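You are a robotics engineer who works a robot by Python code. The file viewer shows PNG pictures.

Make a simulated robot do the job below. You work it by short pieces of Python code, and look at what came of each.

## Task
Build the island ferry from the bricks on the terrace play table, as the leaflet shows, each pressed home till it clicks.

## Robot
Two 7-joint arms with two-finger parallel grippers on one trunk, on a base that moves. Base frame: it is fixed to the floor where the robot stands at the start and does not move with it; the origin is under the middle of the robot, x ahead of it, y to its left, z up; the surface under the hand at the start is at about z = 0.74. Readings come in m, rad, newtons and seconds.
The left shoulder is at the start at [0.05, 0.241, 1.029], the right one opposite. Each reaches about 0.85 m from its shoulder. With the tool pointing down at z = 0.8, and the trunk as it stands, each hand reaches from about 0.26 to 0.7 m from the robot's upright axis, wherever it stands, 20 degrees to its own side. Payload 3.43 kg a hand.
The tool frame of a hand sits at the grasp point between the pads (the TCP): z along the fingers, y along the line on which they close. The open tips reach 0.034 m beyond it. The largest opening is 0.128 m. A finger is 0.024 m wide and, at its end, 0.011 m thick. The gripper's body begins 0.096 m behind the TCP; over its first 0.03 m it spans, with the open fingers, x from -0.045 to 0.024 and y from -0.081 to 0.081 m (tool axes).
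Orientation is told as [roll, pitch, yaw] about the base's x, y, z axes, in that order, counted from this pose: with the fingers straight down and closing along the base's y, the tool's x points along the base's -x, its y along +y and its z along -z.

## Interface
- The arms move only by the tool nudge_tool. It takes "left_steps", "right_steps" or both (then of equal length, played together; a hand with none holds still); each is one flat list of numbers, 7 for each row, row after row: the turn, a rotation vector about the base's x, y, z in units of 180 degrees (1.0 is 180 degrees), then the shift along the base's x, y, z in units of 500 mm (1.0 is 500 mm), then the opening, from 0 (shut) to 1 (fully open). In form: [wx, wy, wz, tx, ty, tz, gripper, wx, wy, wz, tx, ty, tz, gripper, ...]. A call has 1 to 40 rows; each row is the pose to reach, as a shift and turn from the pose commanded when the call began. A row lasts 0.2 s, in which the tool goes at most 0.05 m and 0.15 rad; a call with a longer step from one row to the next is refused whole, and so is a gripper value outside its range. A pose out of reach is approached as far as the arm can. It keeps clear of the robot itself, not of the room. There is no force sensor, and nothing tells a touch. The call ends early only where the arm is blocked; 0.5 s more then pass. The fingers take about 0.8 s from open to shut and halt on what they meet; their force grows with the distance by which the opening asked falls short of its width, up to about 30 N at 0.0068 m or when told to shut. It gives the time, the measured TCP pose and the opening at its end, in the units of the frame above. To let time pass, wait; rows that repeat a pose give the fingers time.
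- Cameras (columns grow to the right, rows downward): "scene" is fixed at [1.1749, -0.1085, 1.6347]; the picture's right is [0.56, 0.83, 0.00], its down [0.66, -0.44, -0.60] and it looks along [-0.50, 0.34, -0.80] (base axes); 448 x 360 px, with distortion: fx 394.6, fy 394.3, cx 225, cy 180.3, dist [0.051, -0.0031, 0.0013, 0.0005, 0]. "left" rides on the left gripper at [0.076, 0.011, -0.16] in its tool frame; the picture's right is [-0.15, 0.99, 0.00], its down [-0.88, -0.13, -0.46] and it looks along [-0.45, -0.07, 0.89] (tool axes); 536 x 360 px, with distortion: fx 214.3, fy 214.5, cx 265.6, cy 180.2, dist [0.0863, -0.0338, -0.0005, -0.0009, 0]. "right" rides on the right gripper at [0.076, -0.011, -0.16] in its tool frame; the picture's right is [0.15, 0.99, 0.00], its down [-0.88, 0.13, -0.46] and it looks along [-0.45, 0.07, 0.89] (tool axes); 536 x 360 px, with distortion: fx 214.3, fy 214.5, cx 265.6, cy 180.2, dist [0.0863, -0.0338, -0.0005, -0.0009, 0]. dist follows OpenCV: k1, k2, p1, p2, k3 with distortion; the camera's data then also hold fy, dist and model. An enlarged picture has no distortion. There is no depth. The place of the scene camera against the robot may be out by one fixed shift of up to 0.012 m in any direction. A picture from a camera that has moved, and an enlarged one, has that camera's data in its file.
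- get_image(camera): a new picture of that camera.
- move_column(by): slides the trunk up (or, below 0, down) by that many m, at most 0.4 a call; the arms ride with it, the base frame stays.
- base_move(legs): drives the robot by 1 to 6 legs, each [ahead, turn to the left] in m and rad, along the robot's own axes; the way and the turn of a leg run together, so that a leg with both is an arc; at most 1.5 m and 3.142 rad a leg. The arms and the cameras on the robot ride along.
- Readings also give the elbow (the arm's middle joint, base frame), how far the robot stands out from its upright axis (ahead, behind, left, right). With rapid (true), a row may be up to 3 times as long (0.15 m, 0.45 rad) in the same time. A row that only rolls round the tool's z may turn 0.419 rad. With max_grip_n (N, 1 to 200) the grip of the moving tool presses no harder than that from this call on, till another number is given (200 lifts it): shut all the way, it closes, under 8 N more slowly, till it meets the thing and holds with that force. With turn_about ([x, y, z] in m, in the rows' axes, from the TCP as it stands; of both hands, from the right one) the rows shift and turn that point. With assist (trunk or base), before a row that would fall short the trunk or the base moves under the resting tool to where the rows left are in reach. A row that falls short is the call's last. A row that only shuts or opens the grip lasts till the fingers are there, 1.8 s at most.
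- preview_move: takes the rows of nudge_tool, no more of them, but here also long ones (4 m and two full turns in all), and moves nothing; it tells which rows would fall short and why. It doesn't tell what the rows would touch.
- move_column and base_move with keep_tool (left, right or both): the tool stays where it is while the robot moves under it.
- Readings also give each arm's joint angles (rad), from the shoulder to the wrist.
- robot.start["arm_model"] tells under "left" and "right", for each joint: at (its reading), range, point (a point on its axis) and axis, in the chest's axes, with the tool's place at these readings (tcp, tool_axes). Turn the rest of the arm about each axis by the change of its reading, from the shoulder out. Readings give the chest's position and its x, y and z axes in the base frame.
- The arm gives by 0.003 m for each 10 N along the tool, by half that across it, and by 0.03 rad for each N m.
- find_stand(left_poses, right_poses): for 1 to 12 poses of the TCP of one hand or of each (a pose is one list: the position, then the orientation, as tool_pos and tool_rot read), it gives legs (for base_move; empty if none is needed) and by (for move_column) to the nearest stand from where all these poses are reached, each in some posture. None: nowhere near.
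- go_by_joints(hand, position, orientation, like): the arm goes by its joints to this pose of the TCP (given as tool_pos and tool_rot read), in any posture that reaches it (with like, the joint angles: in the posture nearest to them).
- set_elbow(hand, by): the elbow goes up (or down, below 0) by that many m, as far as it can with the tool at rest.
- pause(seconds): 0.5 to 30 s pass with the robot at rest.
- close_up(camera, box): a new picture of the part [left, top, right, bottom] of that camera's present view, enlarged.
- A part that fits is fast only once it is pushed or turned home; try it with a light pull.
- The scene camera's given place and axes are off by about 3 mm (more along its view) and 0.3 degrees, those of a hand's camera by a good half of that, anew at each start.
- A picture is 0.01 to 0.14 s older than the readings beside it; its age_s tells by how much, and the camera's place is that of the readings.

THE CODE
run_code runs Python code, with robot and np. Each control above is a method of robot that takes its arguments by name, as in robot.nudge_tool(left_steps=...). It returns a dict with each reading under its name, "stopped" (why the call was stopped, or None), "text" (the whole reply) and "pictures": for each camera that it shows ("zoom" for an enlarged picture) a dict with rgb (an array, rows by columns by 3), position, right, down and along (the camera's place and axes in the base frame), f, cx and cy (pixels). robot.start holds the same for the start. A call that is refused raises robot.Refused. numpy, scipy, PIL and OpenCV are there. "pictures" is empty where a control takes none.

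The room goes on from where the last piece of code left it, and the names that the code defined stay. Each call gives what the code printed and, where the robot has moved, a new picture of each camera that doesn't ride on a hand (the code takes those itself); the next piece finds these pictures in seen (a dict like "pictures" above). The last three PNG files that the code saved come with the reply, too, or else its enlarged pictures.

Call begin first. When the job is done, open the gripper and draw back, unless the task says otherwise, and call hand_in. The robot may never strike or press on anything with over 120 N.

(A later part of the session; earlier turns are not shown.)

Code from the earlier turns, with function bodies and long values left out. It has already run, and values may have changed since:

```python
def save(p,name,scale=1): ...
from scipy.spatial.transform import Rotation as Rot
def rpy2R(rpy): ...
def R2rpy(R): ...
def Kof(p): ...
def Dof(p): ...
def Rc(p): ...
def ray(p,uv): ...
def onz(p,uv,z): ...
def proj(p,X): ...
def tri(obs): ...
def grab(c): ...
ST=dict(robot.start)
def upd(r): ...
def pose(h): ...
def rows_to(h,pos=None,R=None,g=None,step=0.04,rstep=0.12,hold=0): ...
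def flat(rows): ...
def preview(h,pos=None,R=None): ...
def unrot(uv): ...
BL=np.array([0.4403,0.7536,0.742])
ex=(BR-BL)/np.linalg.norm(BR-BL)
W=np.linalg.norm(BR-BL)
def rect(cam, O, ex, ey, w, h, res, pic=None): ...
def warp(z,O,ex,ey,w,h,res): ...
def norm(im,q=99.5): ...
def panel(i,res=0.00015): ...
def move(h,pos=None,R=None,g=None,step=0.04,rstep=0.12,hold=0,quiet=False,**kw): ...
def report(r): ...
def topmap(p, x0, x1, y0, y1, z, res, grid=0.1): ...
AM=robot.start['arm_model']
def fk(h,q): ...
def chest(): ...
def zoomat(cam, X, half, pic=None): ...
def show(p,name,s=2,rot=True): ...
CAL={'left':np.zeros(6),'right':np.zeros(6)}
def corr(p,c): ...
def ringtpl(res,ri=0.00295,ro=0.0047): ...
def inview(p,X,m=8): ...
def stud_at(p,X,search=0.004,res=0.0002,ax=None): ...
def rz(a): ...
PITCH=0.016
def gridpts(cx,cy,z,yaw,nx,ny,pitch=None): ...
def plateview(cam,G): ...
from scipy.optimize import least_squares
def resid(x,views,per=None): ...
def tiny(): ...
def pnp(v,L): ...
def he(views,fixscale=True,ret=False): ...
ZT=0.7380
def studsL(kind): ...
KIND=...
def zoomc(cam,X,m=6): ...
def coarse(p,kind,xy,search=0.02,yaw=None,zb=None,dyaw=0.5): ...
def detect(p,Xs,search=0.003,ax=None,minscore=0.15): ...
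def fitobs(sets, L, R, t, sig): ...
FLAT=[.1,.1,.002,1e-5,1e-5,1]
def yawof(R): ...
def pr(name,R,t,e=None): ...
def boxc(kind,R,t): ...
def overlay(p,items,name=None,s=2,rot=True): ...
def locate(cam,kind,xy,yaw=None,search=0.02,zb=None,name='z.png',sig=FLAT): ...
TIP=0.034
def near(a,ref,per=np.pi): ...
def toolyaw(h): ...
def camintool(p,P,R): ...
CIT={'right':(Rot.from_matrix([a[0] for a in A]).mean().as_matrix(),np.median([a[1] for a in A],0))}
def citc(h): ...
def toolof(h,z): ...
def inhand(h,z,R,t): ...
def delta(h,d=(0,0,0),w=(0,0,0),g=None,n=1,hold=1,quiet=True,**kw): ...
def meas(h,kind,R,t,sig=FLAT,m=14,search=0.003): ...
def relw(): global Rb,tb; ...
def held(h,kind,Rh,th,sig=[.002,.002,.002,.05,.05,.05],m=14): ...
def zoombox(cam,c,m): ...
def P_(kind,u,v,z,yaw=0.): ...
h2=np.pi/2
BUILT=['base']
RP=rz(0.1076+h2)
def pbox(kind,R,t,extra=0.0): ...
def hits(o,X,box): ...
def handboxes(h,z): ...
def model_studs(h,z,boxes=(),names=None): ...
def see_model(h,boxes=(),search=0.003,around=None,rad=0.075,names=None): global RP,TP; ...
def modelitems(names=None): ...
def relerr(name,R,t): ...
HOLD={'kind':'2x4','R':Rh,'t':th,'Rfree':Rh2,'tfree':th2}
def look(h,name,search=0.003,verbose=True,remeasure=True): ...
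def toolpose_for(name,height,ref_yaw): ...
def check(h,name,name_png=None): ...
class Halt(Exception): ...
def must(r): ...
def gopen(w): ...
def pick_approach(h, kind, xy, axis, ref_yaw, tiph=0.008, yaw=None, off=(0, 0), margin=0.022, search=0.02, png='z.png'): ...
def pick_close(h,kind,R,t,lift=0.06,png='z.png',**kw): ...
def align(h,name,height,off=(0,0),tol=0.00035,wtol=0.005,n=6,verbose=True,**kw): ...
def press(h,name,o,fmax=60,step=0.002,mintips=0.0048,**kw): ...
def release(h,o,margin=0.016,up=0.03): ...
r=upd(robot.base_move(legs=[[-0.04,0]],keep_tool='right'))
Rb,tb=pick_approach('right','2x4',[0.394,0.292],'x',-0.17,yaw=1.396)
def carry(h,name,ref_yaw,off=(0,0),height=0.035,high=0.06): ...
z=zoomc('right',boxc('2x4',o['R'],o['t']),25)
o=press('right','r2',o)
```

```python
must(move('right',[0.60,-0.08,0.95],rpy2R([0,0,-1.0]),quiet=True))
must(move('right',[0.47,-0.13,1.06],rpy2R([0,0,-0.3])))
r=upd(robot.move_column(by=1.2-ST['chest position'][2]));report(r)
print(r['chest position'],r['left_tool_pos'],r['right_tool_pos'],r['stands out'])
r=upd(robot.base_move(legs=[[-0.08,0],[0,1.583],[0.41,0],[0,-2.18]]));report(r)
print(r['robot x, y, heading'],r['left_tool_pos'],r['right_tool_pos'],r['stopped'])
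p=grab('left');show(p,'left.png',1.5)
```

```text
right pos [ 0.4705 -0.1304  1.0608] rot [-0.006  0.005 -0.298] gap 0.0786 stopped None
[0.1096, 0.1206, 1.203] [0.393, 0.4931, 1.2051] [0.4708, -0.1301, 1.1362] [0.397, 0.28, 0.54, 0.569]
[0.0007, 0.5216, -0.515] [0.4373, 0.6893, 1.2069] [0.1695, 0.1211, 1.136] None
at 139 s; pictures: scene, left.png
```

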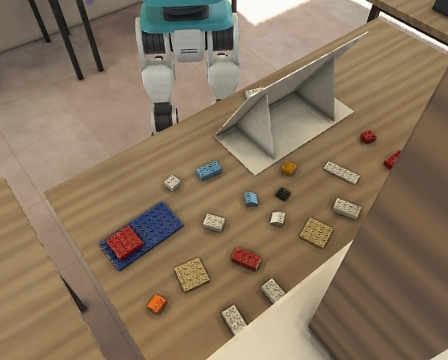

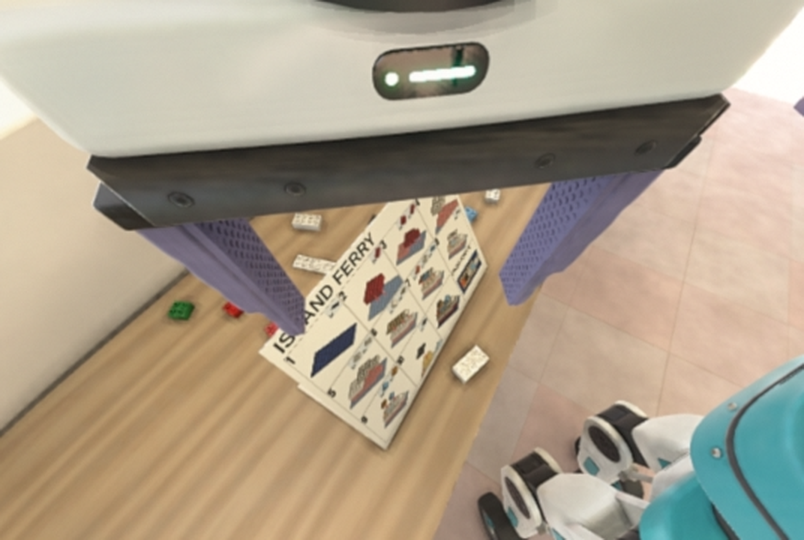

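```python
nl=np.cross(ex,[0,0,1]);nl=nl/np.linalg.norm(nl)*np.sign(nl[0])   # horizontal, away from the robot
upl=nl*0.5+np.array([0,0,0.866])
a,b=np.meshgrid(np.linspace(0,W,43),np.linspace(0,0.303,31))
LEAF=[BL+a.reshape(-1,1)*ex+b.reshape(-1,1)*upl]
for s_ in (0.083,0.338):
    for zz in np.linspace(0,1,22):
        A_=BL+ex*s_+upl*0.26*zz;B_=BL+ex*s_+nl*0.17+(upl*0.26-nl*0.17)*zz
        LEAF.append(A_+np.linspace(0,1,12)[:,None]*(B_-A_))
LEAF=np.vstack(LEAF)
def segd(P,a,b):
    d=b-a;t=np.clip((P-a)@d/(d@d),0,1);return np.linalg.norm(P-(a+t[:,None]*d),axis=1).min()
def boxd(P,R,t,lo,hi):
    q=(P-t)@R;return np.linalg.norm(np.maximum(0,np.maximum(np.array(lo)-q,q-np.array(hi))),axis=1).min()
yy,zz=np.meshgrid(np.arange(-0.3,1.1,0.015),np.arange(0.74,1.07,0.015))
WALL=np.c_[1.035-0.06*yy.ravel(),yy.ravel(),zz.ravel()]
def handclear(P,R,O,g=0.064):
    return min(boxd(O,R,P,[-.013,-g-.018,-.1],[.013,g+.018,TIP]),boxd(O,R,P,[-.045,-.085,-.17],[.035,.085,-.094]),boxd(O,R,P,[0,-.03,-.2],[.1,.03,-.145]),segd(O,P-R[:,2]*0.15,P-R[:,2]*0.236)-0.055)
def armclear(h,q=None,c=None,C=None,g=None):
    q=ST[h+'_joint angles'] if q is None else q
    if c is None: c,C=chest()
    p,R,pts=fk(h,q);p=c+C@p;R=C@R;J=[c+C@x for x,_ in pts];g=ST[h+'_finger_gap']/2 if g is None else g
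    return np.round([[segd(O,J[1],J[3])-0.06,segd(O,J[3],J[5])-0.05,handclear(p,R,O,g)] for O in(LEAF,WALL)],3).ravel()
p=grab('left');P,Rt=pose('left');CIT['left']=(camintool(p,P,Rt)[0],np.array([0.076,0.011,-0.1597]))
uv=proj(p,LEAF[[0,42,43*30,43*31-1]]);print((np.array([535.5,359.5])-uv)*1.5)
must(move('left',[0.36,0.58,1.0],rpy2R([0,0,-0.2])));print(armclear('left'))
must(move('left',[0.37,0.56,0.835],rpy2R([0,0,-0.1])));print(armclear('left'),ST['left_joint angles'],ST['left_elbow'])
Rb,tb,z=locate('left','2x4',[0.385,0.56],search=0.025)
```

```text
[[382.3385 449.2153]
 [484.9491 265.0514]
 [252.9216 351.0161]
 [434.9136 142.4342]]
left pos [0.36   0.5788 1.0012] rot [-0.003  0.002 -0.197] gap 0.1281 stopped None
[0.386 0.285 0.162 0.648 0.61  0.575]
left pos [0.3692 0.5612 0.8337] rot [ 0.002 -0.003 -0.1  ] gap 0.1281 stopped None
[0.257 0.188 0.079 0.517 0.527 0.575] [-1.152, 2.51, 0.517, 2.292, 1.274, -0.766, 2.019] [0.455, 0.7434, 1.2915]
2x4 (score 0.47) t [388.97 551.53 736.57] rpy [0.   0.   1.32] n 8 med 0.009 max 0.02
at 143 s; pictures: scene, z.png
```

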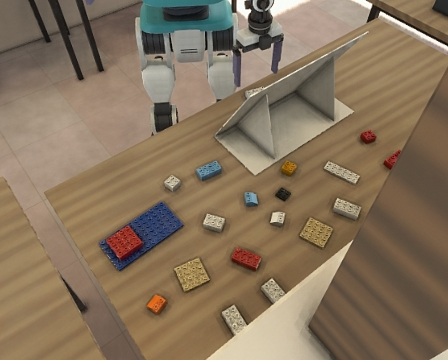

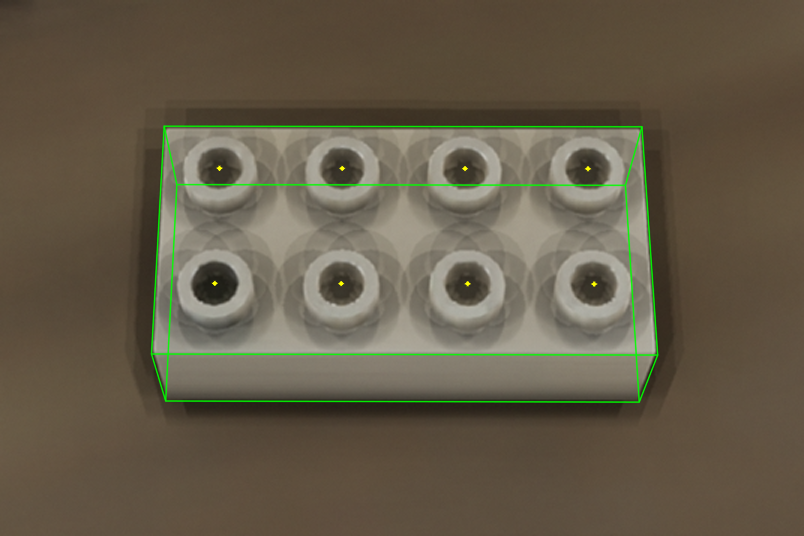

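```python
Rb,tb=pick_approach('left','2x4',tb[:2],'x',-0.2,yaw=1.32,search=0.005,png=None)
print(armclear('left'),ST['left_joint angles'])
pick_close('left','2x4',Rb,tb)
preview('left',[0.42,0.27,0.84],rpy2R([0,0,-0.3]))
```

```text
2x4 (score 0.56) t [388.98 551.53 736.51] rpy [0.     0.     1.3203] n 8 med 0.010 max 0.02
  !! left hand out of reach, approached as far as the arm can: row 2 (row 2: joint 1, 2 at its end (1 is at the shoulder); short by 0.009 m and 0.035 rad)
left pos [0.3853 0.5545 0.8198] rot [ 0.001  0.    -0.22 ] gap 0.0855 stopped None
Traceback (most recent call last):
  File "code39", line 2, in <module>
    Rb,tb=pick_approach('left','2x4',tb[:2],'x',-0.2,yaw=1.32,search=0.005,png=None)
          ~~~~~~~~~~~~~^^^^^^^^^^^^^^^^^^^^^^^^^^^^^^^^^^^^^^^^^^^^^^^^^^^^^^^^^^^^^
  File "code32", line 16, in pick_approach
    must(move(h,np.r_[(t+R@o3)[:2],max(zt,ST[h+'_tool_pos'][2]-0.02)],rpy2R([0,0,ty]),g=gopen(wd+margin),quiet=True))
    ~~~~^^^^^^^^^^^^^^^^^^^^^^^^^^^^^^^^^^^^^^^^^^^^^^^^^^^^^^^^^^^^^^^^^^^^^^^^^^^^^^^^^^^^^^^^^^^^^^^^^^^^^^^^^^^^^
  File "code32", line 5, in must
    if r['stopped'] or r.get('short'): raise Halt('move fell short or was stopped')
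                                       ^^^^^^^^^^^^^^^^^^^^^^^^^^^^^^^^^^^^^^^^^^^^
Halt: move fell short or was stopped
at 144 s; pictures: scene, 565_zoom.png, 567_zoom.png
```

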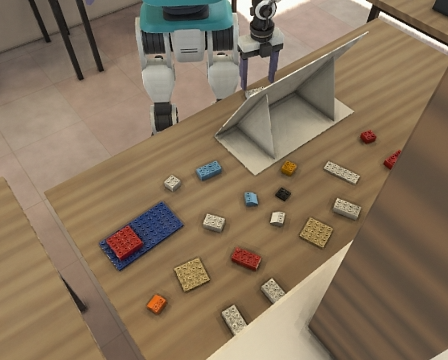

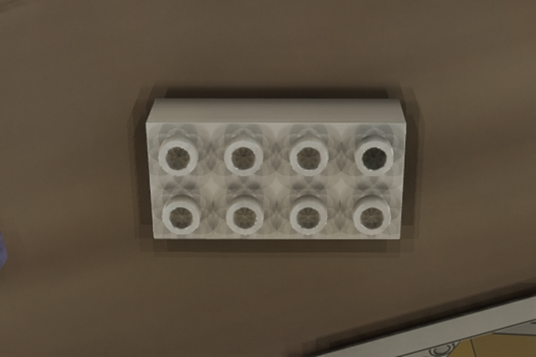

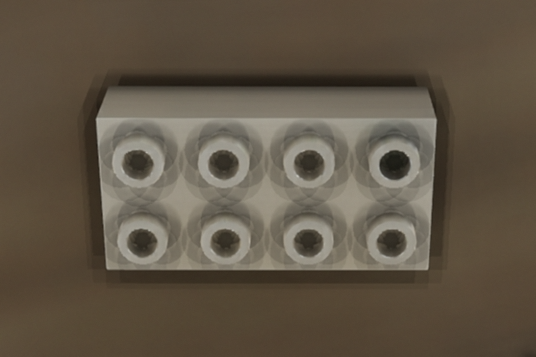

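```python
tiny()
must(move('left',[0.35,0.57,0.95],rpy2R([0,0,-0.3])))
must(move('left',[0.33,0.58,1.12],rpy2R([0,0,-0.3])))
def ik(h,P,R,q0,c=None,C=None,wq=0.02):
    if c is None: c,C=chest()
    rg=np.array(AM[h]['range']);q0=np.clip(np.array(q0,float),rg[:,0]+1e-3,rg[:,1]-1e-3);q=q0
    for w_ in (wq,wq*0.05):
        qq=q.copy()
        def f(q):
            p,R_,_=fk(h,q);return np.r_[(c+C@p-P)*10,Rot.from_matrix(C@R_@R.T).as_rotvec(),w_*(q-qq)]
        s=least_squares(f,q,bounds=(rg[:,0],rg[:,1]));q=s.x
    return q,float(np.linalg.norm(s.fun[:3])/10),float(np.linalg.norm(s.fun[3:6]))
def stand(x,y,th,z): return np.array([x+0.003*np.cos(th),y,z]),rz(th)
QL=[1.7,0.5,1.7,1.7,1.5,1.4,0]
for P,y_ in [([0.33,0.58,1.12],-0.3),([0.389,0.55,0.78],-0.25),([0.42,0.27,0.78],-0.3)]:
    for q0 in [QL,[1.7,0.5,-1.4,1.7,-1.6,-1.4,0],[1.7,0.5,1.7,1.7,-1.6,-1.4,0]]:
        print(P,*ik('left',np.array(P),rpy2R([0,0,y_]),q0))
print(ST['left_joint angles'],ST['right_joint angles'])
```

```text
left pos [0.3488 0.5713 0.9512] rot [-0.003  0.002 -0.294] gap 0.0855 stopped None
left pos [0.3301 0.5811 1.1182] rot [-0.004  0.    -0.299] gap 0.0855 stopped None
[0.33, 0.58, 1.12] [ 2.9671 -0.4014  2.5656  2.3103  0.704   1.3587  2.4101] 0.01801112940599951 0.4181755351079185
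[0.33, 0.58, 1.12] [ 2.1425  0.7473 -2.5656  1.6841 -2.8623 -1.7617  0.456 ] 0.08007744852154133 1.5638619483010894
[0.33, 0.58, 1.12] [ 2.9671 -0.4014  2.5656  2.3104 -2.4379 -1.3587 -0.7314] 0.018001879616727397 0.4179515874409348
[0.389, 0.55, 0.78] [ 1.746  -0.4014  2.5656  1.9918  1.7551  1.0206  1.8302] 0.015757641391068857 0.36149139181432943
[0.389, 0.55, 0.78] [ 1.7788  0.6232 -2.5656  2.1129 -1.9411  0.7477 -1.3144] 9.50793991291439e-11 4.472611572363753e-09
[0.389, 0.55, 0.78] [ 1.7459 -0.4014  2.5656  1.9919 -1.3867 -1.0207 -1.3113] 0.015755613501682916 0.36145028756190095
[0.42, 0.27, 0.78] [ 1.3855 -0.4014  2.5656  0.523   1.0832  1.2994  3.002 ] 0.02130009654016714 0.5951152372643733
[0.42, 0.27, 0.78] [ 1.5011 -0.0598 -2.1741  1.0882 -1.3335  1.0113 -1.8271] 6.833431223020312e-10 2.3418366349569097e-08
[0.42, 0.27, 0.78] [ 1.2144 -0.4014  2.5656  0.0349 -2.5081 -1.473   0.578 ] 0.013716909004263056 0.3234928233389673
[-0.279, 2.236, 0.834, 2.391, 2.334, -1.388, 1.339] [1.908, 1.079, -1.361, 2.079, -1.162, 1.923, -1.705]
at 147 s; pictures: scene, t.png
```

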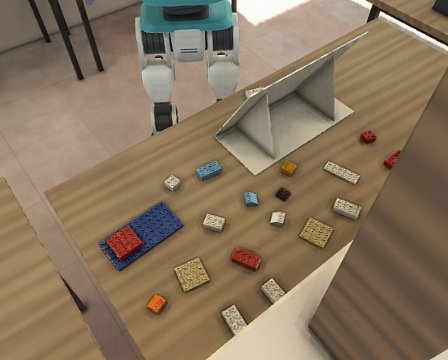

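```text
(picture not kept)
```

```python
tiny()
QL=[1.8,0.6,-1.6,1.8,-1.4,1.4,-1.8]
for P,y_ in [([0.33,0.58,1.12],-0.3),([0.389,0.55,0.78],-0.25),([0.42,0.27,0.78],-0.3)]:
    print(P,*ik('left',np.array(P),rpy2R([0,0,y_]),QL))
for st in [(0.15,0.44,-0.515,1.2),(0.15,0.44,-0.515,1.15)]:
  c,C=stand(*st);print(st)
  for P,y_,tilt in [([0.835,0.70,0.78],0,0),([0.722,0.715,0.78],0,0.1),([0.78,0.55,0.773],0.3,0),([0.877,0.475,0.78],0.4,-0.2),([0.887,0.358,0.773],0.4,-0.3),([0.69,0.44,0.78],0.3,0),([0.42,0.27,0.78],0,0),([0.49,0.1,0.78],0,0)]:
    q,e1,e2=ik('left',np.array(P),rpy2R([0,tilt,y_]),[2.2,0.6,-2.4,1.2,-0.9,1.4,-1.8],c,C)
    print(P,np.round(q,2),round(e1,4),round(e2,3),armclear('left',q,c,C,0.03))
```

```text
[0.33, 0.58, 1.12] [ 2.0996  1.0449 -1.4646  2.3918 -0.9699  1.7443 -1.5129] 1.2156609298235896e-11 3.179703213367363e-10
[0.389, 0.55, 0.78] [ 1.3266  0.9064 -1.9852  2.113  -2.0479  1.1515 -1.5358] 1.3646288744790233e-10 3.657644048694254e-09
[0.42, 0.27, 0.78] [ 1.3387  0.0191 -1.8705  1.0882 -1.6446  1.197  -1.81  ] 1.0814944781228472e-10 3.2572602123338643e-09
(0.15, 0.44, -0.515, 1.2)
[0.835, 0.7, 0.78] [ 1.6   0.99 -2.43  0.98 -1.    0.92 -2.84] 0.0 0.0 [0.126 0.102 0.139 0.351 0.108 0.103]
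[0.722, 0.715, 0.78] [ 1.84  1.27 -2.57  1.48 -1.31  0.93 -2.57] 0.0 0.0 [0.16  0.066 0.048 0.398 0.196 0.191]
[0.78, 0.55, 0.773] [ 1.71  0.78 -2.54  1.31 -1.15  0.79 -2.03] 0.0 0.0 [0.15  0.092 0.076 0.343 0.172 0.158]
[0.877, 0.475, 0.78] [ 1.55  0.45 -2.48  0.8  -1.07  0.85 -1.96] 0.0 0.0 [0.114 0.096 0.134 0.331 0.124 0.077]
[0.887, 0.358, 0.773] [ 1.28  0.04 -2.33  0.13 -1.12  1.   -2.04] 0.0018 0.036 [0.042 0.019 0.129 0.378 0.15  0.089]
[0.69, 0.44, 0.78] [ 1.78  0.56 -2.55  1.58 -1.32  0.72 -1.51] 0.0 0.0 [0.17  0.027 0.    0.35  0.268 0.254]
[0.42, 0.27, 0.78] [ 1.65 -0.06 -2.27  1.79 -1.65  0.87 -0.78] 0.0 0.0 [0.152 0.116 0.039 0.402 0.412 0.543]
[0.49, 0.1, 0.78] [ 1.41 -0.4  -2.17  0.74 -1.26  1.11 -1.52] 0.0 0.0 [0.133 0.126 0.153 0.471 0.481 0.483]
(0.15, 0.44, -0.515, 1.15)
[0.835, 0.7, 0.78] [ 1.79  1.05 -2.49  1.09 -1.07  1.   -2.79] 0.0 0.0 [0.106 0.088 0.139 0.353 0.108 0.103]
[0.722, 0.715, 0.78] [ 2.03  1.37 -2.57  1.57 -1.4   1.11 -2.54] 0.0 0.0 [0.134 0.047 0.048 0.408 0.196 0.191]
[0.78, 0.55, 0.773] [ 1.86  0.83 -2.55  1.4  -1.17  0.87 -2.  ] 0.0 0.0 [0.127 0.085 0.076 0.342 0.172 0.158]
[0.877, 0.475, 0.78] [ 1.69  0.5  -2.49  0.93 -1.1   0.91 -1.92] 0.0 0.0 [0.1   0.091 0.134 0.325 0.124 0.077]
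[0.887, 0.358, 0.773] [ 1.47  0.11 -2.47  0.39 -1.03  1.04 -1.94] 0.0 0.0 [0.04  0.031 0.134 0.354 0.142 0.084]
[0.69, 0.44, 0.78] [ 1.91  0.61 -2.54  1.67 -1.28  0.8  -1.52] 0.0 0.0 [0.147 0.027 0.    0.348 0.268 0.254]
[0.42, 0.27, 0.78] [ 1.82 -0.06 -2.25  1.87 -1.5   0.85 -0.81] 0.0 0.0 [0.156 0.119 0.039 0.409 0.419 0.543]
[0.49, 0.1, 0.78] [ 1.61 -0.4  -2.26  0.88 -1.04  1.08 -1.5 ] 0.0 0.0 [0.132 0.125 0.153 0.466 0.476 0.483]
at 147 s; pictures: t.png
```

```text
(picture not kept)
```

```python
tiny()
r=upd(robot.go_by_joints(hand='left',position=[0.34,0.56,1.12],orientation=[0,0,-0.3],like=[2.1,1.0,-1.5,2.35,-1.0,1.7,-1.5]));report(r);print(r['left_tool_pos'],r['left_joint angles'],r['stopped'])
must(move('left',[0.385,0.553,0.835],rpy2R([0,0,-0.25])));print(armclear('left'),ST['left_joint angles'],ST['left_elbow'])
Rb,tb=pick_approach('left','2x4',[0.389,0.5515],'x',-0.2,yaw=1.32,search=0.005,png=None)
print(armclear('left'),ST['left_joint angles'])
pick_close('left','2x4',Rb,tb)
preview('left',[0.40,0.27,0.84],rpy2R([0,0,-0.3]))
```

```text
[0.3402, 0.5614, 1.1201] [2.047, 0.981, -1.442, 2.325, -1.011, 1.752, -1.513] None
left pos [0.3845 0.5521 0.8345] rot [ 0.006  0.002 -0.249] gap 0.0855 stopped None
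[0.17  0.164 0.063 0.488 0.498 0.547] [1.438, 0.962, -1.925, 2.229, -1.923, 1.264, -1.541] [0.4439, 0.8276, 1.1692]
2x4 (score 0.53) t [387.31 549.54 736.14] rpy [0.     0.     1.3202] n 8 med 0.020 max 0.03
before closing t [-0.74 -0.31 42.4 ] rpy [ 3.1365 -0.0048  1.572 ] n 8 med 0.061 max 0.10
[0.149 0.143 0.036 0.484 0.494 0.545] [1.328, 0.904, -1.986, 2.114, -2.044, 1.155, -1.534]
gap 0.0631
closed t [-0.65 -1.16 41.74] rpy [ 3.1363 -0.0048  1.5783] n 8 med 0.047 max 0.17
change on lifting: mm [-0.11  0.12  0.1 ] mrad [-5.  -1.4 -3.1] gap 0.0631
every row is in reach
at 162 s; pictures: scene, t.png, z.png
```

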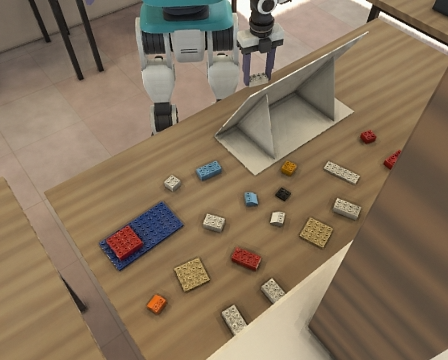

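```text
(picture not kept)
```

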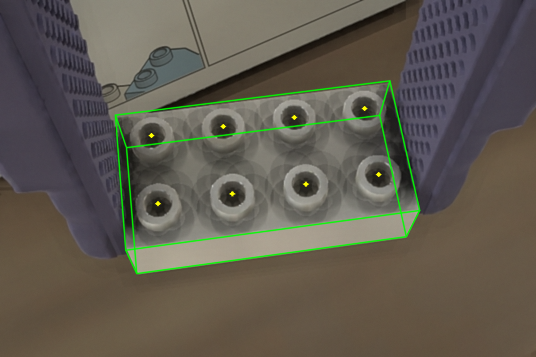

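```python
tiny()
CAL['left']=np.r_[0,0,0,CIT['left'][0].T@np.array([0,0.00116,-0.0015])]
HOLD['t']=HOLD['t']+np.array([0,0.00116,-0.0015])
def setdown(h,xy,Rt,margin=0.016,hover=0.05,up=0.06):
    o=Rt@HOLD['t'];P=np.r_[xy,ZT]-o
    must(move(h,P+[0,0,hover],Rt,quiet=True))
    must(move(h,P+[0,0,0.006],Rt,step=0.015,quiet=True,hold=1))
    zz=np.mean([ST[h+'_tool_pos'][2]]);must(delta(h,[0,0,P[2]-zz-0.0003],n=2))
    delta(h,g=gopen(ST[h+'_finger_gap']+margin),hold=0)
    must(delta(h,[0,0,up],n=4))
    R=Rt@HOLD['R'];k=HOLD['kind']
    R,t,e,z=meas(h,k,rz(yawof(R)),np.r_[xy,ZT],search=0.005,m=25);pr('set down '+k,R,t,e)
    return R,t,z
must(move('left',[0.33,0.40,0.90],rpy2R([0,0,-0.3])))
r=upd(robot.base_move(legs=[[0.10,0]],keep_tool='left'));report(r);print(r['robot x, y, heading'],r['left_tool_pos'],r['right_tool_pos'],r['stopped'])
must(move('left',[0.40,0.265,0.88],rpy2R([0,0,0])));print(armclear('left'))
LOC={}
R_,t_,z=setdown('left',[0.40,0.265],rpy2R([0,0,0.0]));LOC['wA']=(R_,t_)
show(z,'z.png',1)
```

```text
left pos [0.3299 0.3988 0.8996] rot [-0.002 -0.003 -0.298] gap 0.0631 stopped None
[0.0828, 0.4746, -0.517] [0.3316, 0.3993, 0.9009] [0.2578, 0.0707, 1.1347] None
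left pos [0.3983 0.2637 0.8802] rot [-0.004  0.    -0.004] gap 0.0631 stopped None
[0.116 0.126 0.102 0.421 0.431 0.563]
set down 2x4 t [401.3  265.91 738.52] rpy [ 0.     -0.      1.5669] n 8 med 0.023 max 0.05
at 172 s; pictures: scene, t.png, z.png
```

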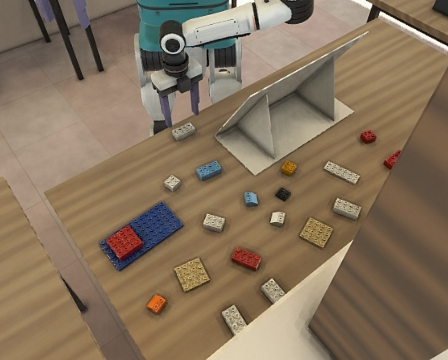

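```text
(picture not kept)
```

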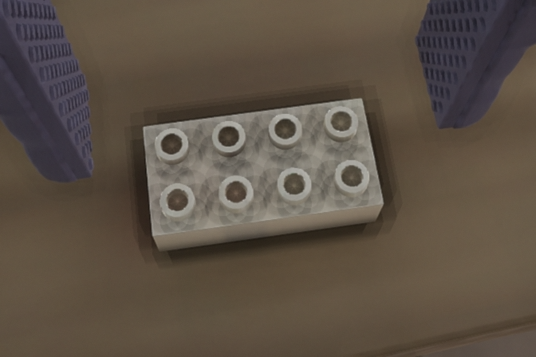

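```python
tiny()
def safemove(h,P,R,minc=0.02,seg=0.07,verbose=True,**kw):
    P=np.array(P,float);p0,Ra=pose(h);w=Rot.from_matrix(R@Ra.T).as_rotvec()
    n=int(max(1,np.ceil(np.linalg.norm(P-p0)/seg),np.ceil(np.linalg.norm(w)/0.5)));worst=np.ones(6)
    pv=robot.preview_move(**{h+'_steps':flat(rows_to(h,P,R))})['text']
    if 'every row is in reach' not in pv: print(pv);raise Halt('preview')
    for i in range(1,n+1):
        Pi=p0+(P-p0)*i/n;Ri=Rot.from_rotvec(w*i/n).as_matrix()@Ra
        q,e1,e2=ik(h,Pi,Ri,ST[h+'_joint angles']);cl=armclear(h,q)
        if cl.min()<minc: print('clearance',cl,Pi);raise Halt('clearance')
        must(move(h,Pi,Ri,quiet=True,**kw));worst=np.minimum(worst,armclear(h))
    if verbose: print(h,ST[h+'_tool_pos'],ST[h+'_tool_rot'],'q',ST[h+'_joint angles'],'elbow',ST[h+'_elbow'],'clear',worst)
safemove('left',[0.48,0.30,1.09],rpy2R([0,0,0]))
r=upd(robot.base_move(legs=[[0.08,0]]));report(r);print(r['robot x, y, heading'],r['left_tool_pos'],r['right_tool_pos'],r['stopped'])
safemove('left',[0.76,0.45,1.08],rpy2R([0,-0.1,0.0]))
p=corr(grab('left'),CAL['left']);show(p,'left.png',1.5)
```

```text
left [0.4782, 0.3015, 1.0896] [0.002, 0.005, 0.004] q [1.801, 0.333, -1.452, 1.637, -1.333, 1.747, -1.286] elbow [0.5445, 0.5872, 1.2681] clear [0.122 0.132 0.093 0.416 0.426 0.501]
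  !! stopped in leg 1: the robot was blocked (the scanner: something stands in the base's way); the commanded pose is now the measured one
[0.1464, 0.439, -0.512] [0.5416, 0.2652, 1.09] [0.321, 0.0349, 1.1366] stopped in leg 1: the robot was blocked (the scanner: something stands in the base's way); the commanded pose is now the measured one
left [0.759, 0.4507, 1.0801] [-0.001, -0.098, -0.005] q [1.763, 0.86, -1.487, 1.503, -1.55, 1.765, -1.991] elbow [0.6074, 0.7139, 1.2427] clear [0.175 0.189 0.047 0.359 0.315 0.228]
at 184 s; pictures: scene, t.png, left.png
```

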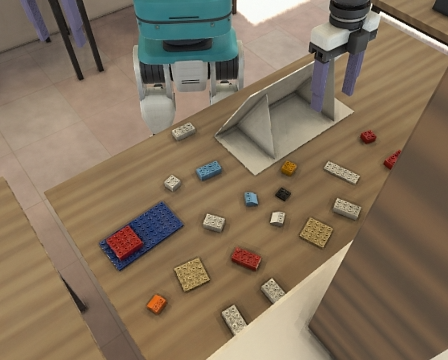

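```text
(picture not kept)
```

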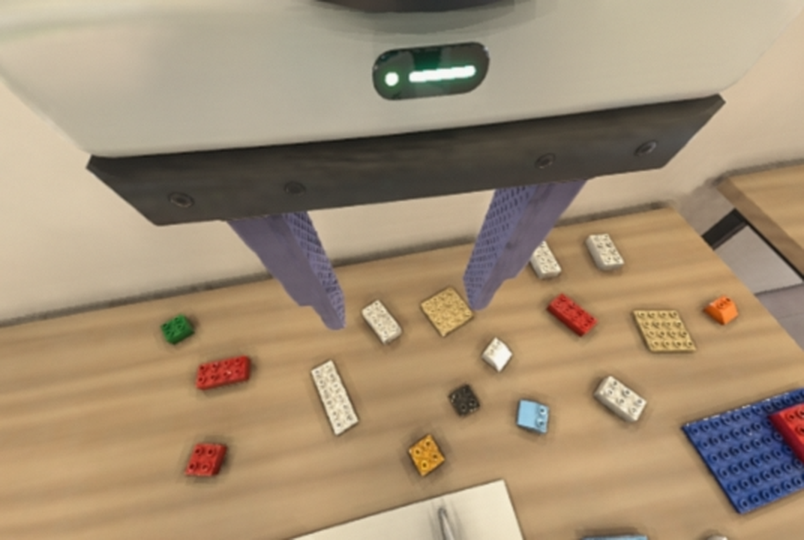

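```python
tiny()
for nm,k,xy in [('wB','2x4',[0.877,0.475]),('tB','p4x4',[0.887,0.358]),('wp','p2x6',[0.78,0.55]),('rD','2x4',[0.835,0.70]),('r22','2x2',[0.725,0.715]),('am','2x2',[0.688,0.44]),('bk','p2x2',[0.748,0.362]),('rC','2x4',[0.845,0.172]),('w23','2x3',[0.717,0.162]),('tA','p4x4',[0.808,0.04]),('wC','2x4',[0.955,0.175]),('wD','2x4',[0.955,0.065])]:
    try:
        print(nm,end=' ');R_,t_,z=locate('left',k,xy,name=None,sig=[.1,.1,.0005,1e-5,1e-5,1]);LOC[nm]=(R_,t_)
    except Exception as e_: print('fail',repr(e_))
```

```text
wB 2x4 (score 0.54) t [885.26 475.79 737.36] rpy [0.     0.     0.5002] n 8 med 0.028 max 0.09
tB p4x4 (score 0.55) t [891.63 365.57 736.98] rpy [ 0.     -0.      1.9824] n 16 med 0.042 max 0.13
wp p2x6 (score 0.53) t [786.7  556.13 737.19] rpy [0.     0.     0.3682] n 12 med 0.029 max 0.08
rD 2x4 (score 0.60) t [843.52 710.85 738.21] rpy [ 0.     -0.      1.6268] n 8 med 0.026 max 0.05
r22 2x2 (score 0.60) t [735.45 714.43 737.91] rpy [ 0.     -0.      1.3592] n 4 med 0.044 max 0.06
am 2x2 (score 0.60) t [694.72 439.14 738.13] rpy [-0.     -0.      0.3947] n 4 med 0.027 max 0.06
bk p2x2 (score 0.45) t [751.71 372.56 737.85] rpy [0.     0.     0.2982] n 4 med 0.031 max 0.04
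rC 2x4 (score 0.60) t [852.02 173.46 737.23] rpy [0.     0.     0.5474] n 8 med 0.044 max 0.12
w23 2x3 (score 0.60) t [724.35 164.4  737.56] rpy [0.     0.     0.6556] n 6 med 0.044 max 0.06
tA p4x4 (score 0.60) t [809.62  45.44 736.97] rpy [0.     0.     1.4321] n 16 med 0.052 max 0.10
wC 2x4 (score 0.50) t [960.74 177.37 737.28] rpy [0.     0.     0.0534] n 7 med 0.060 max 0.18
wD 2x4 (score 0.60) t [959.97  66.1  737.36] rpy [-0.     -0.      3.0908] n 8 med 0.048 max 0.08
at 184 s; pictures: t.png
```

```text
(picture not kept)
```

```python
tiny()
def graspP(R,t,Rg,tiph,off=(0,0)):
    low=0.012*abs(Rg[2,0])
    return t+R@np.r_[off,0]+[0,0,tiph+low]-Rg[:,2]*TIP
def pick_approach(h,kind,R,t,axis,ref_yaw,tiph=0.008,tilt=0.,off=(0,0),margin=0.022,png='z.png',search=0.006,sig=FLAT):
    nx,ny,_=KIND[kind];wd=(nx if axis=='x' else ny)*PITCH
    per=h2 if (nx==ny and kind!='slope') else np.pi
    def tyaw(R,ref): return near(yawof(R)+(h2 if axis=='x' else 0),ref,per)
    ty=tyaw(R,ref_yaw);Rg=rpy2R([0,tilt,ty])
    delta(h,g=gopen(wd+margin),hold=0)
    safemove(h,graspP(R,np.r_[t[:2],ZT],Rg,0.055,off),Rg)
    for hh in [0.034,tiph+0.004,tiph,tiph]:
        R,t,e,z=meas(h,kind,R,t,search=search,sig=sig);P,Rt=toolof(h,z);search=0.004
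        Rg=rpy2R([0,tilt,tyaw(R,ty)]);tgt=graspP(R,t,Rg,hh,off)
        w=Rot.from_matrix(Rg@Rt.T).as_rotvec();w[np.abs(w)<0.003]=0
        q,_,_=ik(h,tgt,Rg,ST[h+'_joint angles'])
        if armclear(h,q).min()<0.012: print(armclear(h,q));raise Halt('clearance')
        must(delta(h,tgt-P,w,n=int(np.ceil(np.linalg.norm(tgt-P)/0.015))))
    R,t,e,z=meas(h,kind,R,t,m=25,sig=sig);Rh,th=inhand(h,z,R,t);pr('before closing',Rh,th,e);print('part',np.round(t*1000,1),'clear',armclear(h),'q',ST[h+'_joint angles'])
    if png: overlay(z,[(kind,R,t)],png,1.0)
    return R,t
safemove('left',[0.85,0.46,0.93],rpy2R([0,-0.25,0.5]))
Rb,tb=pick_approach('left','2x4',*LOC['wB'],'y',0.5,tiph=0.005,tilt=-0.28)
```

```text
left [0.85, 0.4598, 0.9327] [-0.005, -0.244, 0.507] q [1.517, 0.731, -1.606, 1.204, -1.829, 1.471, -1.627] elbow [0.6166, 0.6721, 1.1871] clear [0.123 0.133 0.114 0.333 0.178 0.102]
left [0.8766, 0.4736, 0.8269] [-0.001, -0.276, 0.494] q [1.339, 0.635, -1.644, 0.96, -1.89, 1.243, -1.71] elbow [0.6146, 0.6434, 1.1392] clear [0.075 0.079 0.111 0.327 0.138 0.078]
before closing t [ 2.15 -0.19 41.65] rpy [ 3.1398 -0.2834  3.1413] n 8 med 0.042 max 0.10
part [886.4 476.7 738.8] clear [0.049 0.05  0.129 0.329 0.14  0.079] q [1.253, 0.567, -1.655, 0.84, -1.906, 1.145, -1.717]
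at 192 s; pictures: scene, t.png, z.png
```

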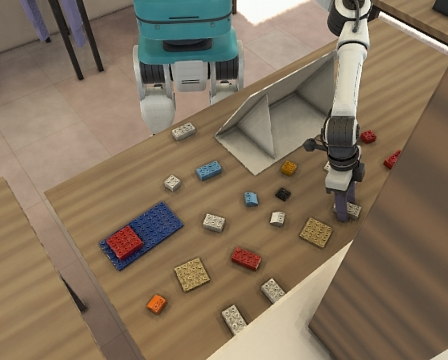

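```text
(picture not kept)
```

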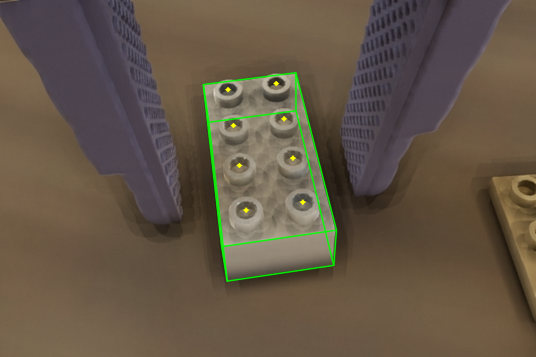

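```python
tiny()
pick_close('left','2x4',Rb,tb,png=None)
def Rlevel(yaw_part):
    return rz(yaw_part)@HOLD['R'].T
def Rtool_for(tyaw):
    # tool orientation that keeps the held part level, at this tool yaw
    R=Rlevel(0);return rz(tyaw-R2rpy(R)[2])@R
safemove('left',[0.78,0.38,1.0],Rtool_for(0.2))
safemove('left',[0.66,0.25,1.09],Rtool_for(0.0))
safemove('left',[0.48,0.22,1.0],Rtool_for(0.0))
safemove('left',[0.47,0.235,0.84],Rtool_for(0.0))
R_,t_,z=setdown('left',[0.48,0.235],Rtool_for(0.0));LOC['wB']=(R_,t_);print(armclear('left'))
show(z,'z.png',1)
```

```text
gap 0.0306
closed t [ 2.16 -0.01 41.39] rpy [ 3.1396 -0.2835 -3.1414] n 8 med 0.040 max 0.14
change on lifting: mm [-0.11 -0.01  0.17] mrad [ 0.8 -1.7  0.4] gap 0.0306
left [0.7798, 0.3803, 0.9997] [0.0, -0.289, 0.193] q [1.646, 0.668, -1.602, 1.477, -1.803, 1.576, -1.63] elbow [0.6189, 0.6542, 1.2183] clear [0.109 0.115 0.08  0.329 0.181 0.119]
left [0.6599, 0.2515, 1.0914] [-0.001, -0.28, -0.005] q [1.785, 0.318, -1.497, 1.456, -1.667, 1.752, -1.52] elbow [0.6028, 0.5483, 1.2645] clear [0.164 0.179 0.08  0.35  0.339 0.251]
left [0.4807, 0.2191, 1.0004] [0.002, -0.284, -0.005] q [1.665, 0.058, -1.573, 1.763, -1.705, 1.73, -0.944] elbow [0.5785, 0.4704, 1.2298] clear [0.166 0.176 0.073 0.379 0.389 0.396]
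left [0.4687, 0.2343, 0.8393] [0.003, -0.283, 0.005] q [1.412, 0.042, -1.854, 1.747, -1.998, 1.508, -0.834] elbow [0.5731, 0.4674, 1.1446] clear [0.085 0.094 0.068 0.378 0.388 0.517]
set down 2x4 t [480.02 234.74 738.24] rpy [-0.      0.      0.0011] n 8 med 0.038 max 0.06
[0.085 0.094 0.059 0.377 0.387 0.525]
at 209 s; pictures: scene, t.png, z.png
```

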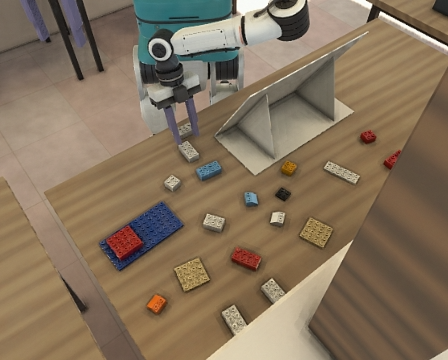

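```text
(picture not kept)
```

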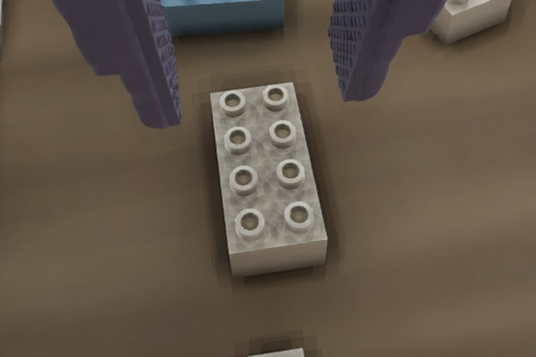

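```python
tiny()
def over_out(yaw=0.,tilt=0.):
    safemove('left',[0.49,0.22,1.0],rpy2R([0,tilt,0]),verbose=False)
    safemove('left',[0.64,0.24,1.08],rpy2R([0,tilt,0]),verbose=False)
    safemove('left',[0.77,0.42,1.03],rpy2R([0,tilt,yaw]),verbose=False)
over_out(0.37)
safemove('left',[0.787,0.556,0.92],rpy2R([0,0,0.37]))
Rb,tb=pick_approach('left','p2x6',*LOC['wp'],'y',0.37,tiph=0.003,png=None)
def touch(h,kind,R,t,n=6,step=0.001):
    hs=[]
    for i in range(n):
        R,t,e,z=meas(h,kind,R,t);P,Rt=toolof(h,z);hs.append((P+Rt[:,2]*TIP-t)[2]-0.012*abs(Rt[2,0]))
        if i>1 and hs[-3]-hs[-1]<0.0005: break
        delta(h,[0,0,-step])
    print('tip heights',np.round(np.array(hs)*1000,2));return R,t,hs
Rb,tb,hs=touch('left','p2x6',Rb,tb,8)
```

```text
left [0.7867, 0.5565, 0.9202] [0.003, -0.001, 0.368] q [1.424, 1.084, -1.499, 1.454, -1.634, 1.508, -1.89] elbow [0.5795, 0.7763, 1.1766] clear [0.113 0.121 0.098 0.345 0.181 0.145]
left [0.7878, 0.5572, 0.8277] [-0.009, 0.002, 0.367] q [1.314, 1.038, -1.614, 1.375, -1.644, 1.279, -1.911] elbow [0.5865, 0.7654, 1.1486] clear [0.084 0.078 0.077 0.351 0.164 0.145]
before closing t [-0.44  0.24 38.44] rpy [3.1382 0.0017 3.1404] n 12 med 0.050 max 0.11
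part [786.6 557.1 737.9] clear [0.063 0.051 0.081 0.345 0.166 0.147] q [1.223, 0.974, -1.634, 1.286, -1.669, 1.183, -1.922]
tip heights [4.28 3.32 2.05 2.03 2.03]
at 227 s; pictures: scene, t.png
```

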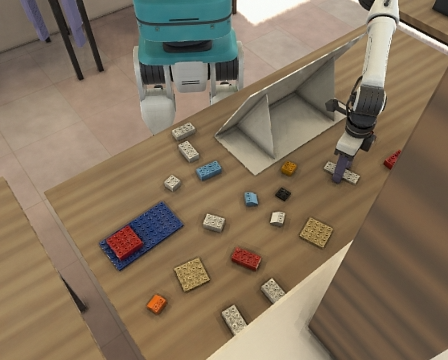

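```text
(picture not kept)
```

```python
tiny()
TIPOFF={'left':0.0020,'right':0.0}
def settip(h,kind,R,t,height,n=4):
    for i in range(n):
        R,t,e,z=meas(h,kind,R,t);P,Rt=toolof(h,z);hh=(P+Rt[:,2]*TIP-t)[2]-0.012*abs(Rt[2,0])-TIPOFF[h]
        if abs(hh-height)<0.0004: break
        delta(h,[0,0,(height-hh)*0.9])
    print('tip height',round(hh*1000,2));return R,t
delta('left',[0,0,0.0028])
Rb,tb=settip('left','p2x6',Rb,tb,0.0009)
pick_close('left','p2x6',Rb,tb)
```

```text
tip height 1.13
gap 0.0307
closed t [-0.06 -0.03 37.2 ] rpy [ 3.1374 -0.0001 -3.1411] n 11 med 0.042 max 0.14
change on lifting: mm [-0.01 -0.01 -0.02] mrad [ 0.9 -0.5  0.2] gap 0.0307
at 230 s; pictures: scene, t.png, z.png
```

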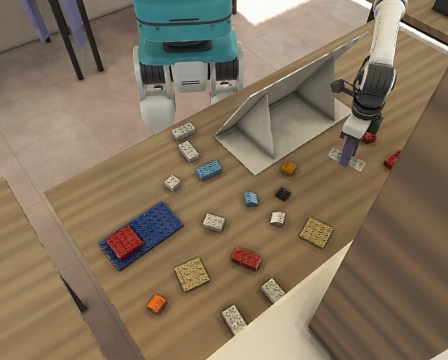

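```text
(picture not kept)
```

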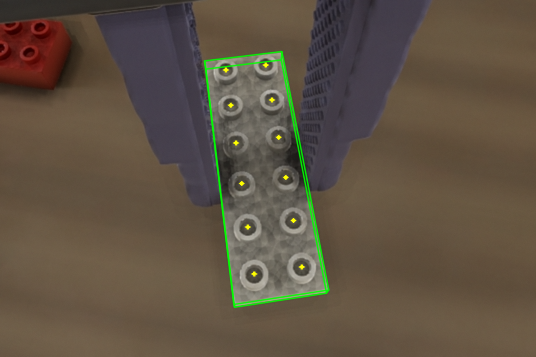

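```python
tiny()
def over_back(yaw=0.):
    p,R=pose('left');y0=toolyaw('left')
    safemove('left',[max(p[0]-0.02,0.74),p[1]-0.02,1.0],Rtool_for(y0),verbose=False)
    safemove('left',[0.74,0.36,1.06],Rtool_for(y0*0.5),verbose=False)
    safemove('left',[0.62,0.22,1.07],Rtool_for(yaw*0.5),verbose=False)
    safemove('left',[0.49,0.17,0.98],Rtool_for(yaw),verbose=False)
over_back(-1.5)
safemove('left',[0.475,0.115,0.83],Rtool_for(-1.5))
R_,t_,z=setdown('left',[0.475,0.115],Rtool_for(-1.5));LOC['wp']=(R_,t_);print(armclear('left'))
show(z,'z.png',1)
```

```text
left [0.4737, 0.1145, 0.8296] [-0.001, -0.004, -1.499] q [1.354, -0.208, -1.702, 1.059, -1.716, 1.389, -2.833] elbow [0.5225, 0.4049, 1.1204] clear [0.088 0.098 0.153 0.397 0.407 0.453]
set down p2x6 t [478.36 115.99 737.32] rpy [ 0.      0.     -1.5041] n 12 med 0.039 max 0.06
[0.093 0.102 0.157 0.429 0.439 0.466]
at 248 s; pictures: scene, t.png, z.png
```

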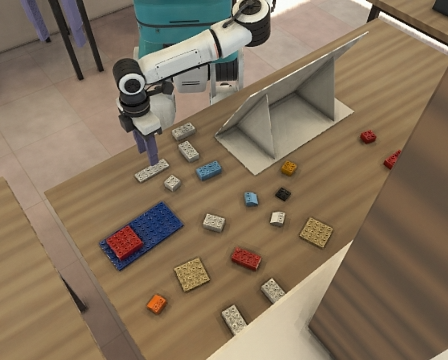

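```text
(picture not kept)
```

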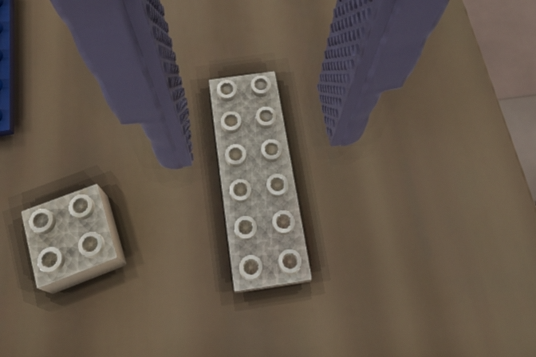

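```python
tiny()
safemove('left',[0.48,0.17,0.97],rpy2R([0,0,-0.5]),verbose=False)
over_out(0.5)
safemove('left',[0.76,0.68,1.0],rpy2R([0,0,1.3]))
safemove('left',[0.737,0.714,0.88],rpy2R([0,0,1.36]))
Rb,tb=pick_approach('left','2x2',*LOC['r22'],'y',1.36,tiph=0.008)
```

```text
left [0.759, 0.6783, 0.9999] [0.0, -0.008, 1.3] q [1.62, 1.412, -1.477, 1.602, -1.564, 1.716, -1.14] elbow [0.5193, 0.8566, 1.1935] clear [0.14  0.151 0.114 0.353 0.237 0.139]
left [0.7387, 0.7141, 0.8793] [0.004, 0.0, 1.364] q [1.377, 1.517, -1.595, 1.653, -1.599, 1.36, -1.127] elbow [0.4961, 0.8724, 1.1812] clear [0.166 0.097 0.053 0.432 0.206 0.147]
left [0.7345, 0.7138, 0.8273] [-0.004, -0.005, 1.362] q [1.276, 1.484, -1.648, 1.623, -1.627, 1.203, -1.114] elbow [0.4995, 0.8675, 1.1734] clear [0.158 0.065 0.049 0.431 0.207 0.163]
before closing t [ 0.34 -0.94 42.88] rpy [-3.1377  0.0063  3.1416] n 4 med 0.018 max 0.03
part [733.6 714.1 737.8] clear [0.143 0.038 0.051 0.421 0.211 0.167] q [1.164, 1.421, -1.682, 1.545, -1.621, 1.049, -1.124]
at 269 s; pictures: scene, t.png, z.png
```

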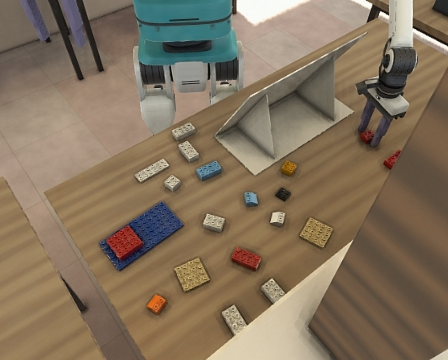

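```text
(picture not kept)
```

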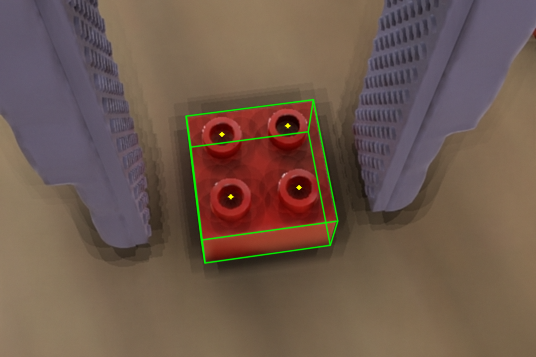

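```python
tiny()
pick_close('left','2x2',Rb,tb,png=None)
safemove('left',[0.76,0.70,0.97],Rtool_for(1.3),verbose=False)
over_back(0.)
safemove('left',[0.41,0.16,0.83],Rtool_for(0.))
R_,t_,z=setdown('left',[0.41,0.16],Rtool_for(0.));LOC['r22']=(R_,t_);print(armclear('left'))
show(z,'z1.png',1)
safemove('left',[0.45,0.19,0.95],rpy2R([0,0,0]),verbose=False)
over_out(0.5)
safemove('left',[0.81,0.68,0.98],rpy2R([0,-0.1,0.1]))
Rb,tb=pick_approach('left','2x4',*LOC['rD'],'x',0.05,tiph=0.008,tilt=-0.12)
```

```text
gap 0.0304
closed t [-0.09  0.13 42.22] rpy [-3.1375  0.005   3.141 ] n 4 med 0.066 max 0.07
change on lifting: mm [-0.57 -0.45  0.8 ] mrad [ 15.7 -11.3   0.9] gap 0.0304
left [0.4095, 0.1595, 0.8299] [-0.007, 0.002, -0.005] q [1.297, -0.124, -1.712, 1.407, -1.822, 1.417, -1.063] elbow [0.539, 0.4287, 1.1108] clear [0.073 0.083 0.137 0.392 0.402 0.507]
set down 2x2 t [410.43 160.34 738.45] rpy [-0.      0.     -0.0069] n 4 med 0.027 max 0.03
[0.078 0.088 0.144 0.413 0.423 0.561]
left [0.8112, 0.6798, 0.9805] [0.005, -0.102, 0.098] q [1.508, 1.347, -1.45, 1.475, -1.662, 1.557, -2.405] elbow [0.5364, 0.8408, 1.1974] clear [0.14  0.15  0.143 0.352 0.203 0.146]
left [0.8387, 0.711, 0.8291] [0.002, -0.128, 0.052] q [1.211, 1.246, -1.553, 1.211, -1.635, 1.119, -2.587] elbow [0.5496, 0.8215, 1.1596] clear [0.114 0.083 0.116 0.387 0.134 0.118]
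before closing t [ 1.14 -0.14 43.39] rpy [-3.02    0.0027  1.5712] n 8 med 0.017 max 0.03
part [842.9 712.8 737.7] clear [0.091 0.059 0.123 0.378 0.134 0.118] q [1.117, 1.182, -1.564, 1.115, -1.604, 1.012, -2.615]
at 308 s; pictures: scene, t.png, z1.png, z.png
```

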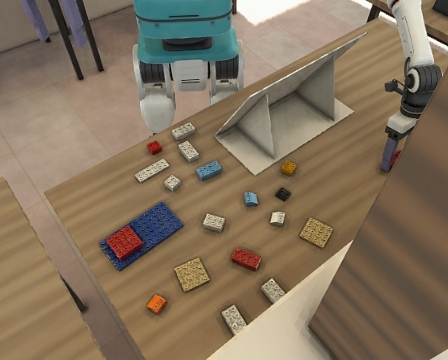

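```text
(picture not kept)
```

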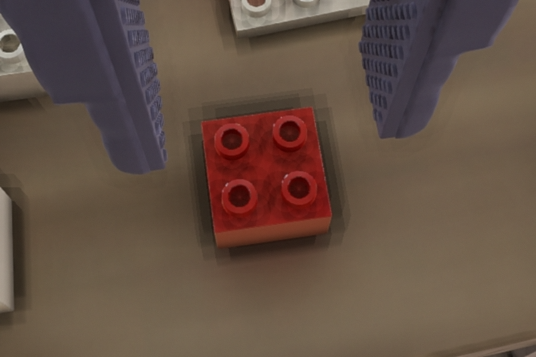

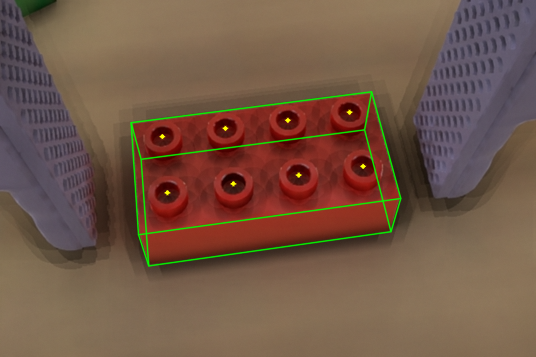

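```python
tiny()
pick_close('left','2x4',Rb,tb,png=None)
over_back(-0.3)
safemove('left',[0.41,0.085,0.84],Rtool_for(-0.3))
R_,t_,z=setdown('left',[0.412,0.075],Rtool_for(0.0));LOC['rD']=(R_,t_);print(armclear('left'))
show(z,'z1.png',1)
safemove('left',[0.42,0.25,1.0],rpy2R([0,0,-0.3]))
safemove('left',[0.44,0.50,1.13],rpy2R([0,0,-0.5]))
```

```text
gap 0.0627
closed t [ 0.95  0.1  43.56] rpy [-3.02    0.0029  1.5714] n 8 med 0.034 max 0.05
change on lifting: mm [ 0.09 -0.06  0.  ] mrad [1.7 3.6 0.5] gap 0.0627
left hand would fall short: row 5 (row 5: the arm would meet the robot's body; short by 0.034 m and 0.0 rad; no clear posture reaches the last pose from here; it does with the tool turned by [-0.244, 0.07, -0.035] rad about the base axes; with assist the robot looks for a place from which the rows are in reach)
Traceback (most recent call last):
  File "code53", line 5, in <module>
    safemove('left',[0.41,0.085,0.84],Rtool_for(-0.3))
    ~~~~~~~~^^^^^^^^^^^^^^^^^^^^^^^^^^^^^^^^^^^^^^^^^^
  File "code44", line 7, in safemove
    if 'every row is in reach' not in pv: print(pv);raise Halt('preview')
                                                    ^^^^^^^^^^^^^^^^^^^^^
Halt: preview
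at 322 s; pictures: scene, t.png
```

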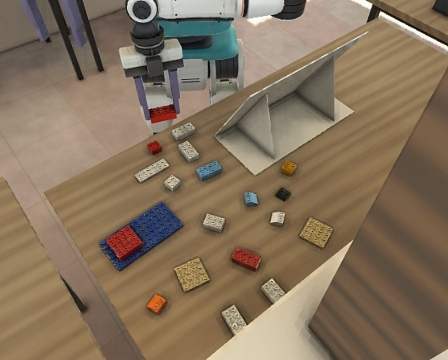

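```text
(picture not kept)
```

```python
tiny()
safemove('right',[0.15,-0.06,1.12],rpy2R([0,0,-1.0]))
safemove('left',[0.41,0.085,0.84],Rtool_for(-0.3))
R_,t_,z=setdown('left',[0.412,0.075],Rtool_for(0.0));LOC['rD']=(R_,t_);print(armclear('left'))
show(z,'z1.png',1)
safemove('left',[0.42,0.25,1.0],rpy2R([0,0,-0.3]))
safemove('left',[0.44,0.50,1.13],rpy2R([0,0,-0.5]))
```

```text
right hand would fall short: row 4, 5 (row 4: joint 6 at its end (1 is at the shoulder); short by 0.027 m and 0.017 rad; another posture of the arm reaches the last pose; with assist the robot looks for a place from which the rows are in reach)
Traceback (most recent call last):
  File "code54", line 3, in <module>
    safemove('right',[0.15,-0.06,1.12],rpy2R([0,0,-1.0]))
    ~~~~~~~~^^^^^^^^^^^^^^^^^^^^^^^^^^^^^^^^^^^^^^^^^^^^^
  File "code44", line 7, in safemove
    if 'every row is in reach' not in pv: print(pv);raise Halt('preview')
                                                    ^^^^^^^^^^^^^^^^^^^^^
Halt: preview
at 322 s; pictures: scene, t.png
```

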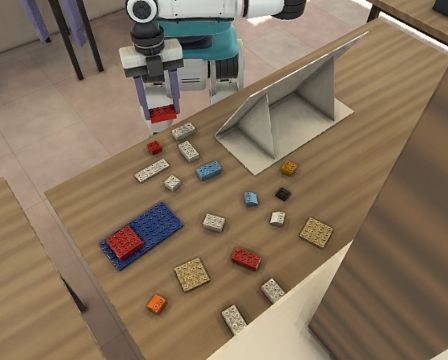

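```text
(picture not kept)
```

```python
tiny()
safemove('right',[0.16,-0.04,1.03],rpy2R([0,-0.15,-0.9]))
safemove('left',[0.41,0.085,0.84],Rtool_for(-0.3))
R_,t_,z=setdown('left',[0.412,0.075],Rtool_for(0.0));LOC['rD']=(R_,t_);print(armclear('left'))
show(z,'z1.png',1)
safemove('left',[0.42,0.25,1.0],rpy2R([0,0,-0.3]))
safemove('left',[0.44,0.50,1.11],rpy2R([0,-0.15,-0.5]))
```

```text
right [0.1592, -0.0406, 1.0287] [0.002, -0.151, -0.905] q [1.752, 1.957, -1.454, 2.496, -1.504, 1.705, -2.217] elbow [-0.155, -0.0033, 1.1945] clear [0.531 0.536 0.416 0.896 0.765 0.684]
left hand would fall short: row 5 (row 5: the arm would meet the robot's body; short by 0.034 m and 0.0 rad; no clear posture reaches the last pose from here; it does with the tool turned by [-0.244, 0.07, -0.035] rad about the base axes; with assist the robot looks for a place from which the rows are in reach)
Traceback (most recent call last):
  File "code55", line 4, in <module>
    safemove('left',[0.41,0.085,0.84],Rtool_for(-0.3))
    ~~~~~~~~^^^^^^^^^^^^^^^^^^^^^^^^^^^^^^^^^^^^^^^^^^
  File "code44", line 7, in safemove
    if 'every row is in reach' not in pv: print(pv);raise Halt('preview')
                                                    ^^^^^^^^^^^^^^^^^^^^^
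Halt: preview
at 325 s; pictures: scene, t.png
```

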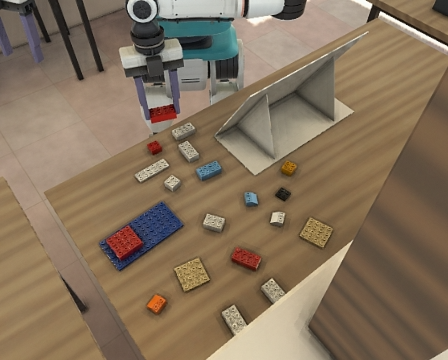

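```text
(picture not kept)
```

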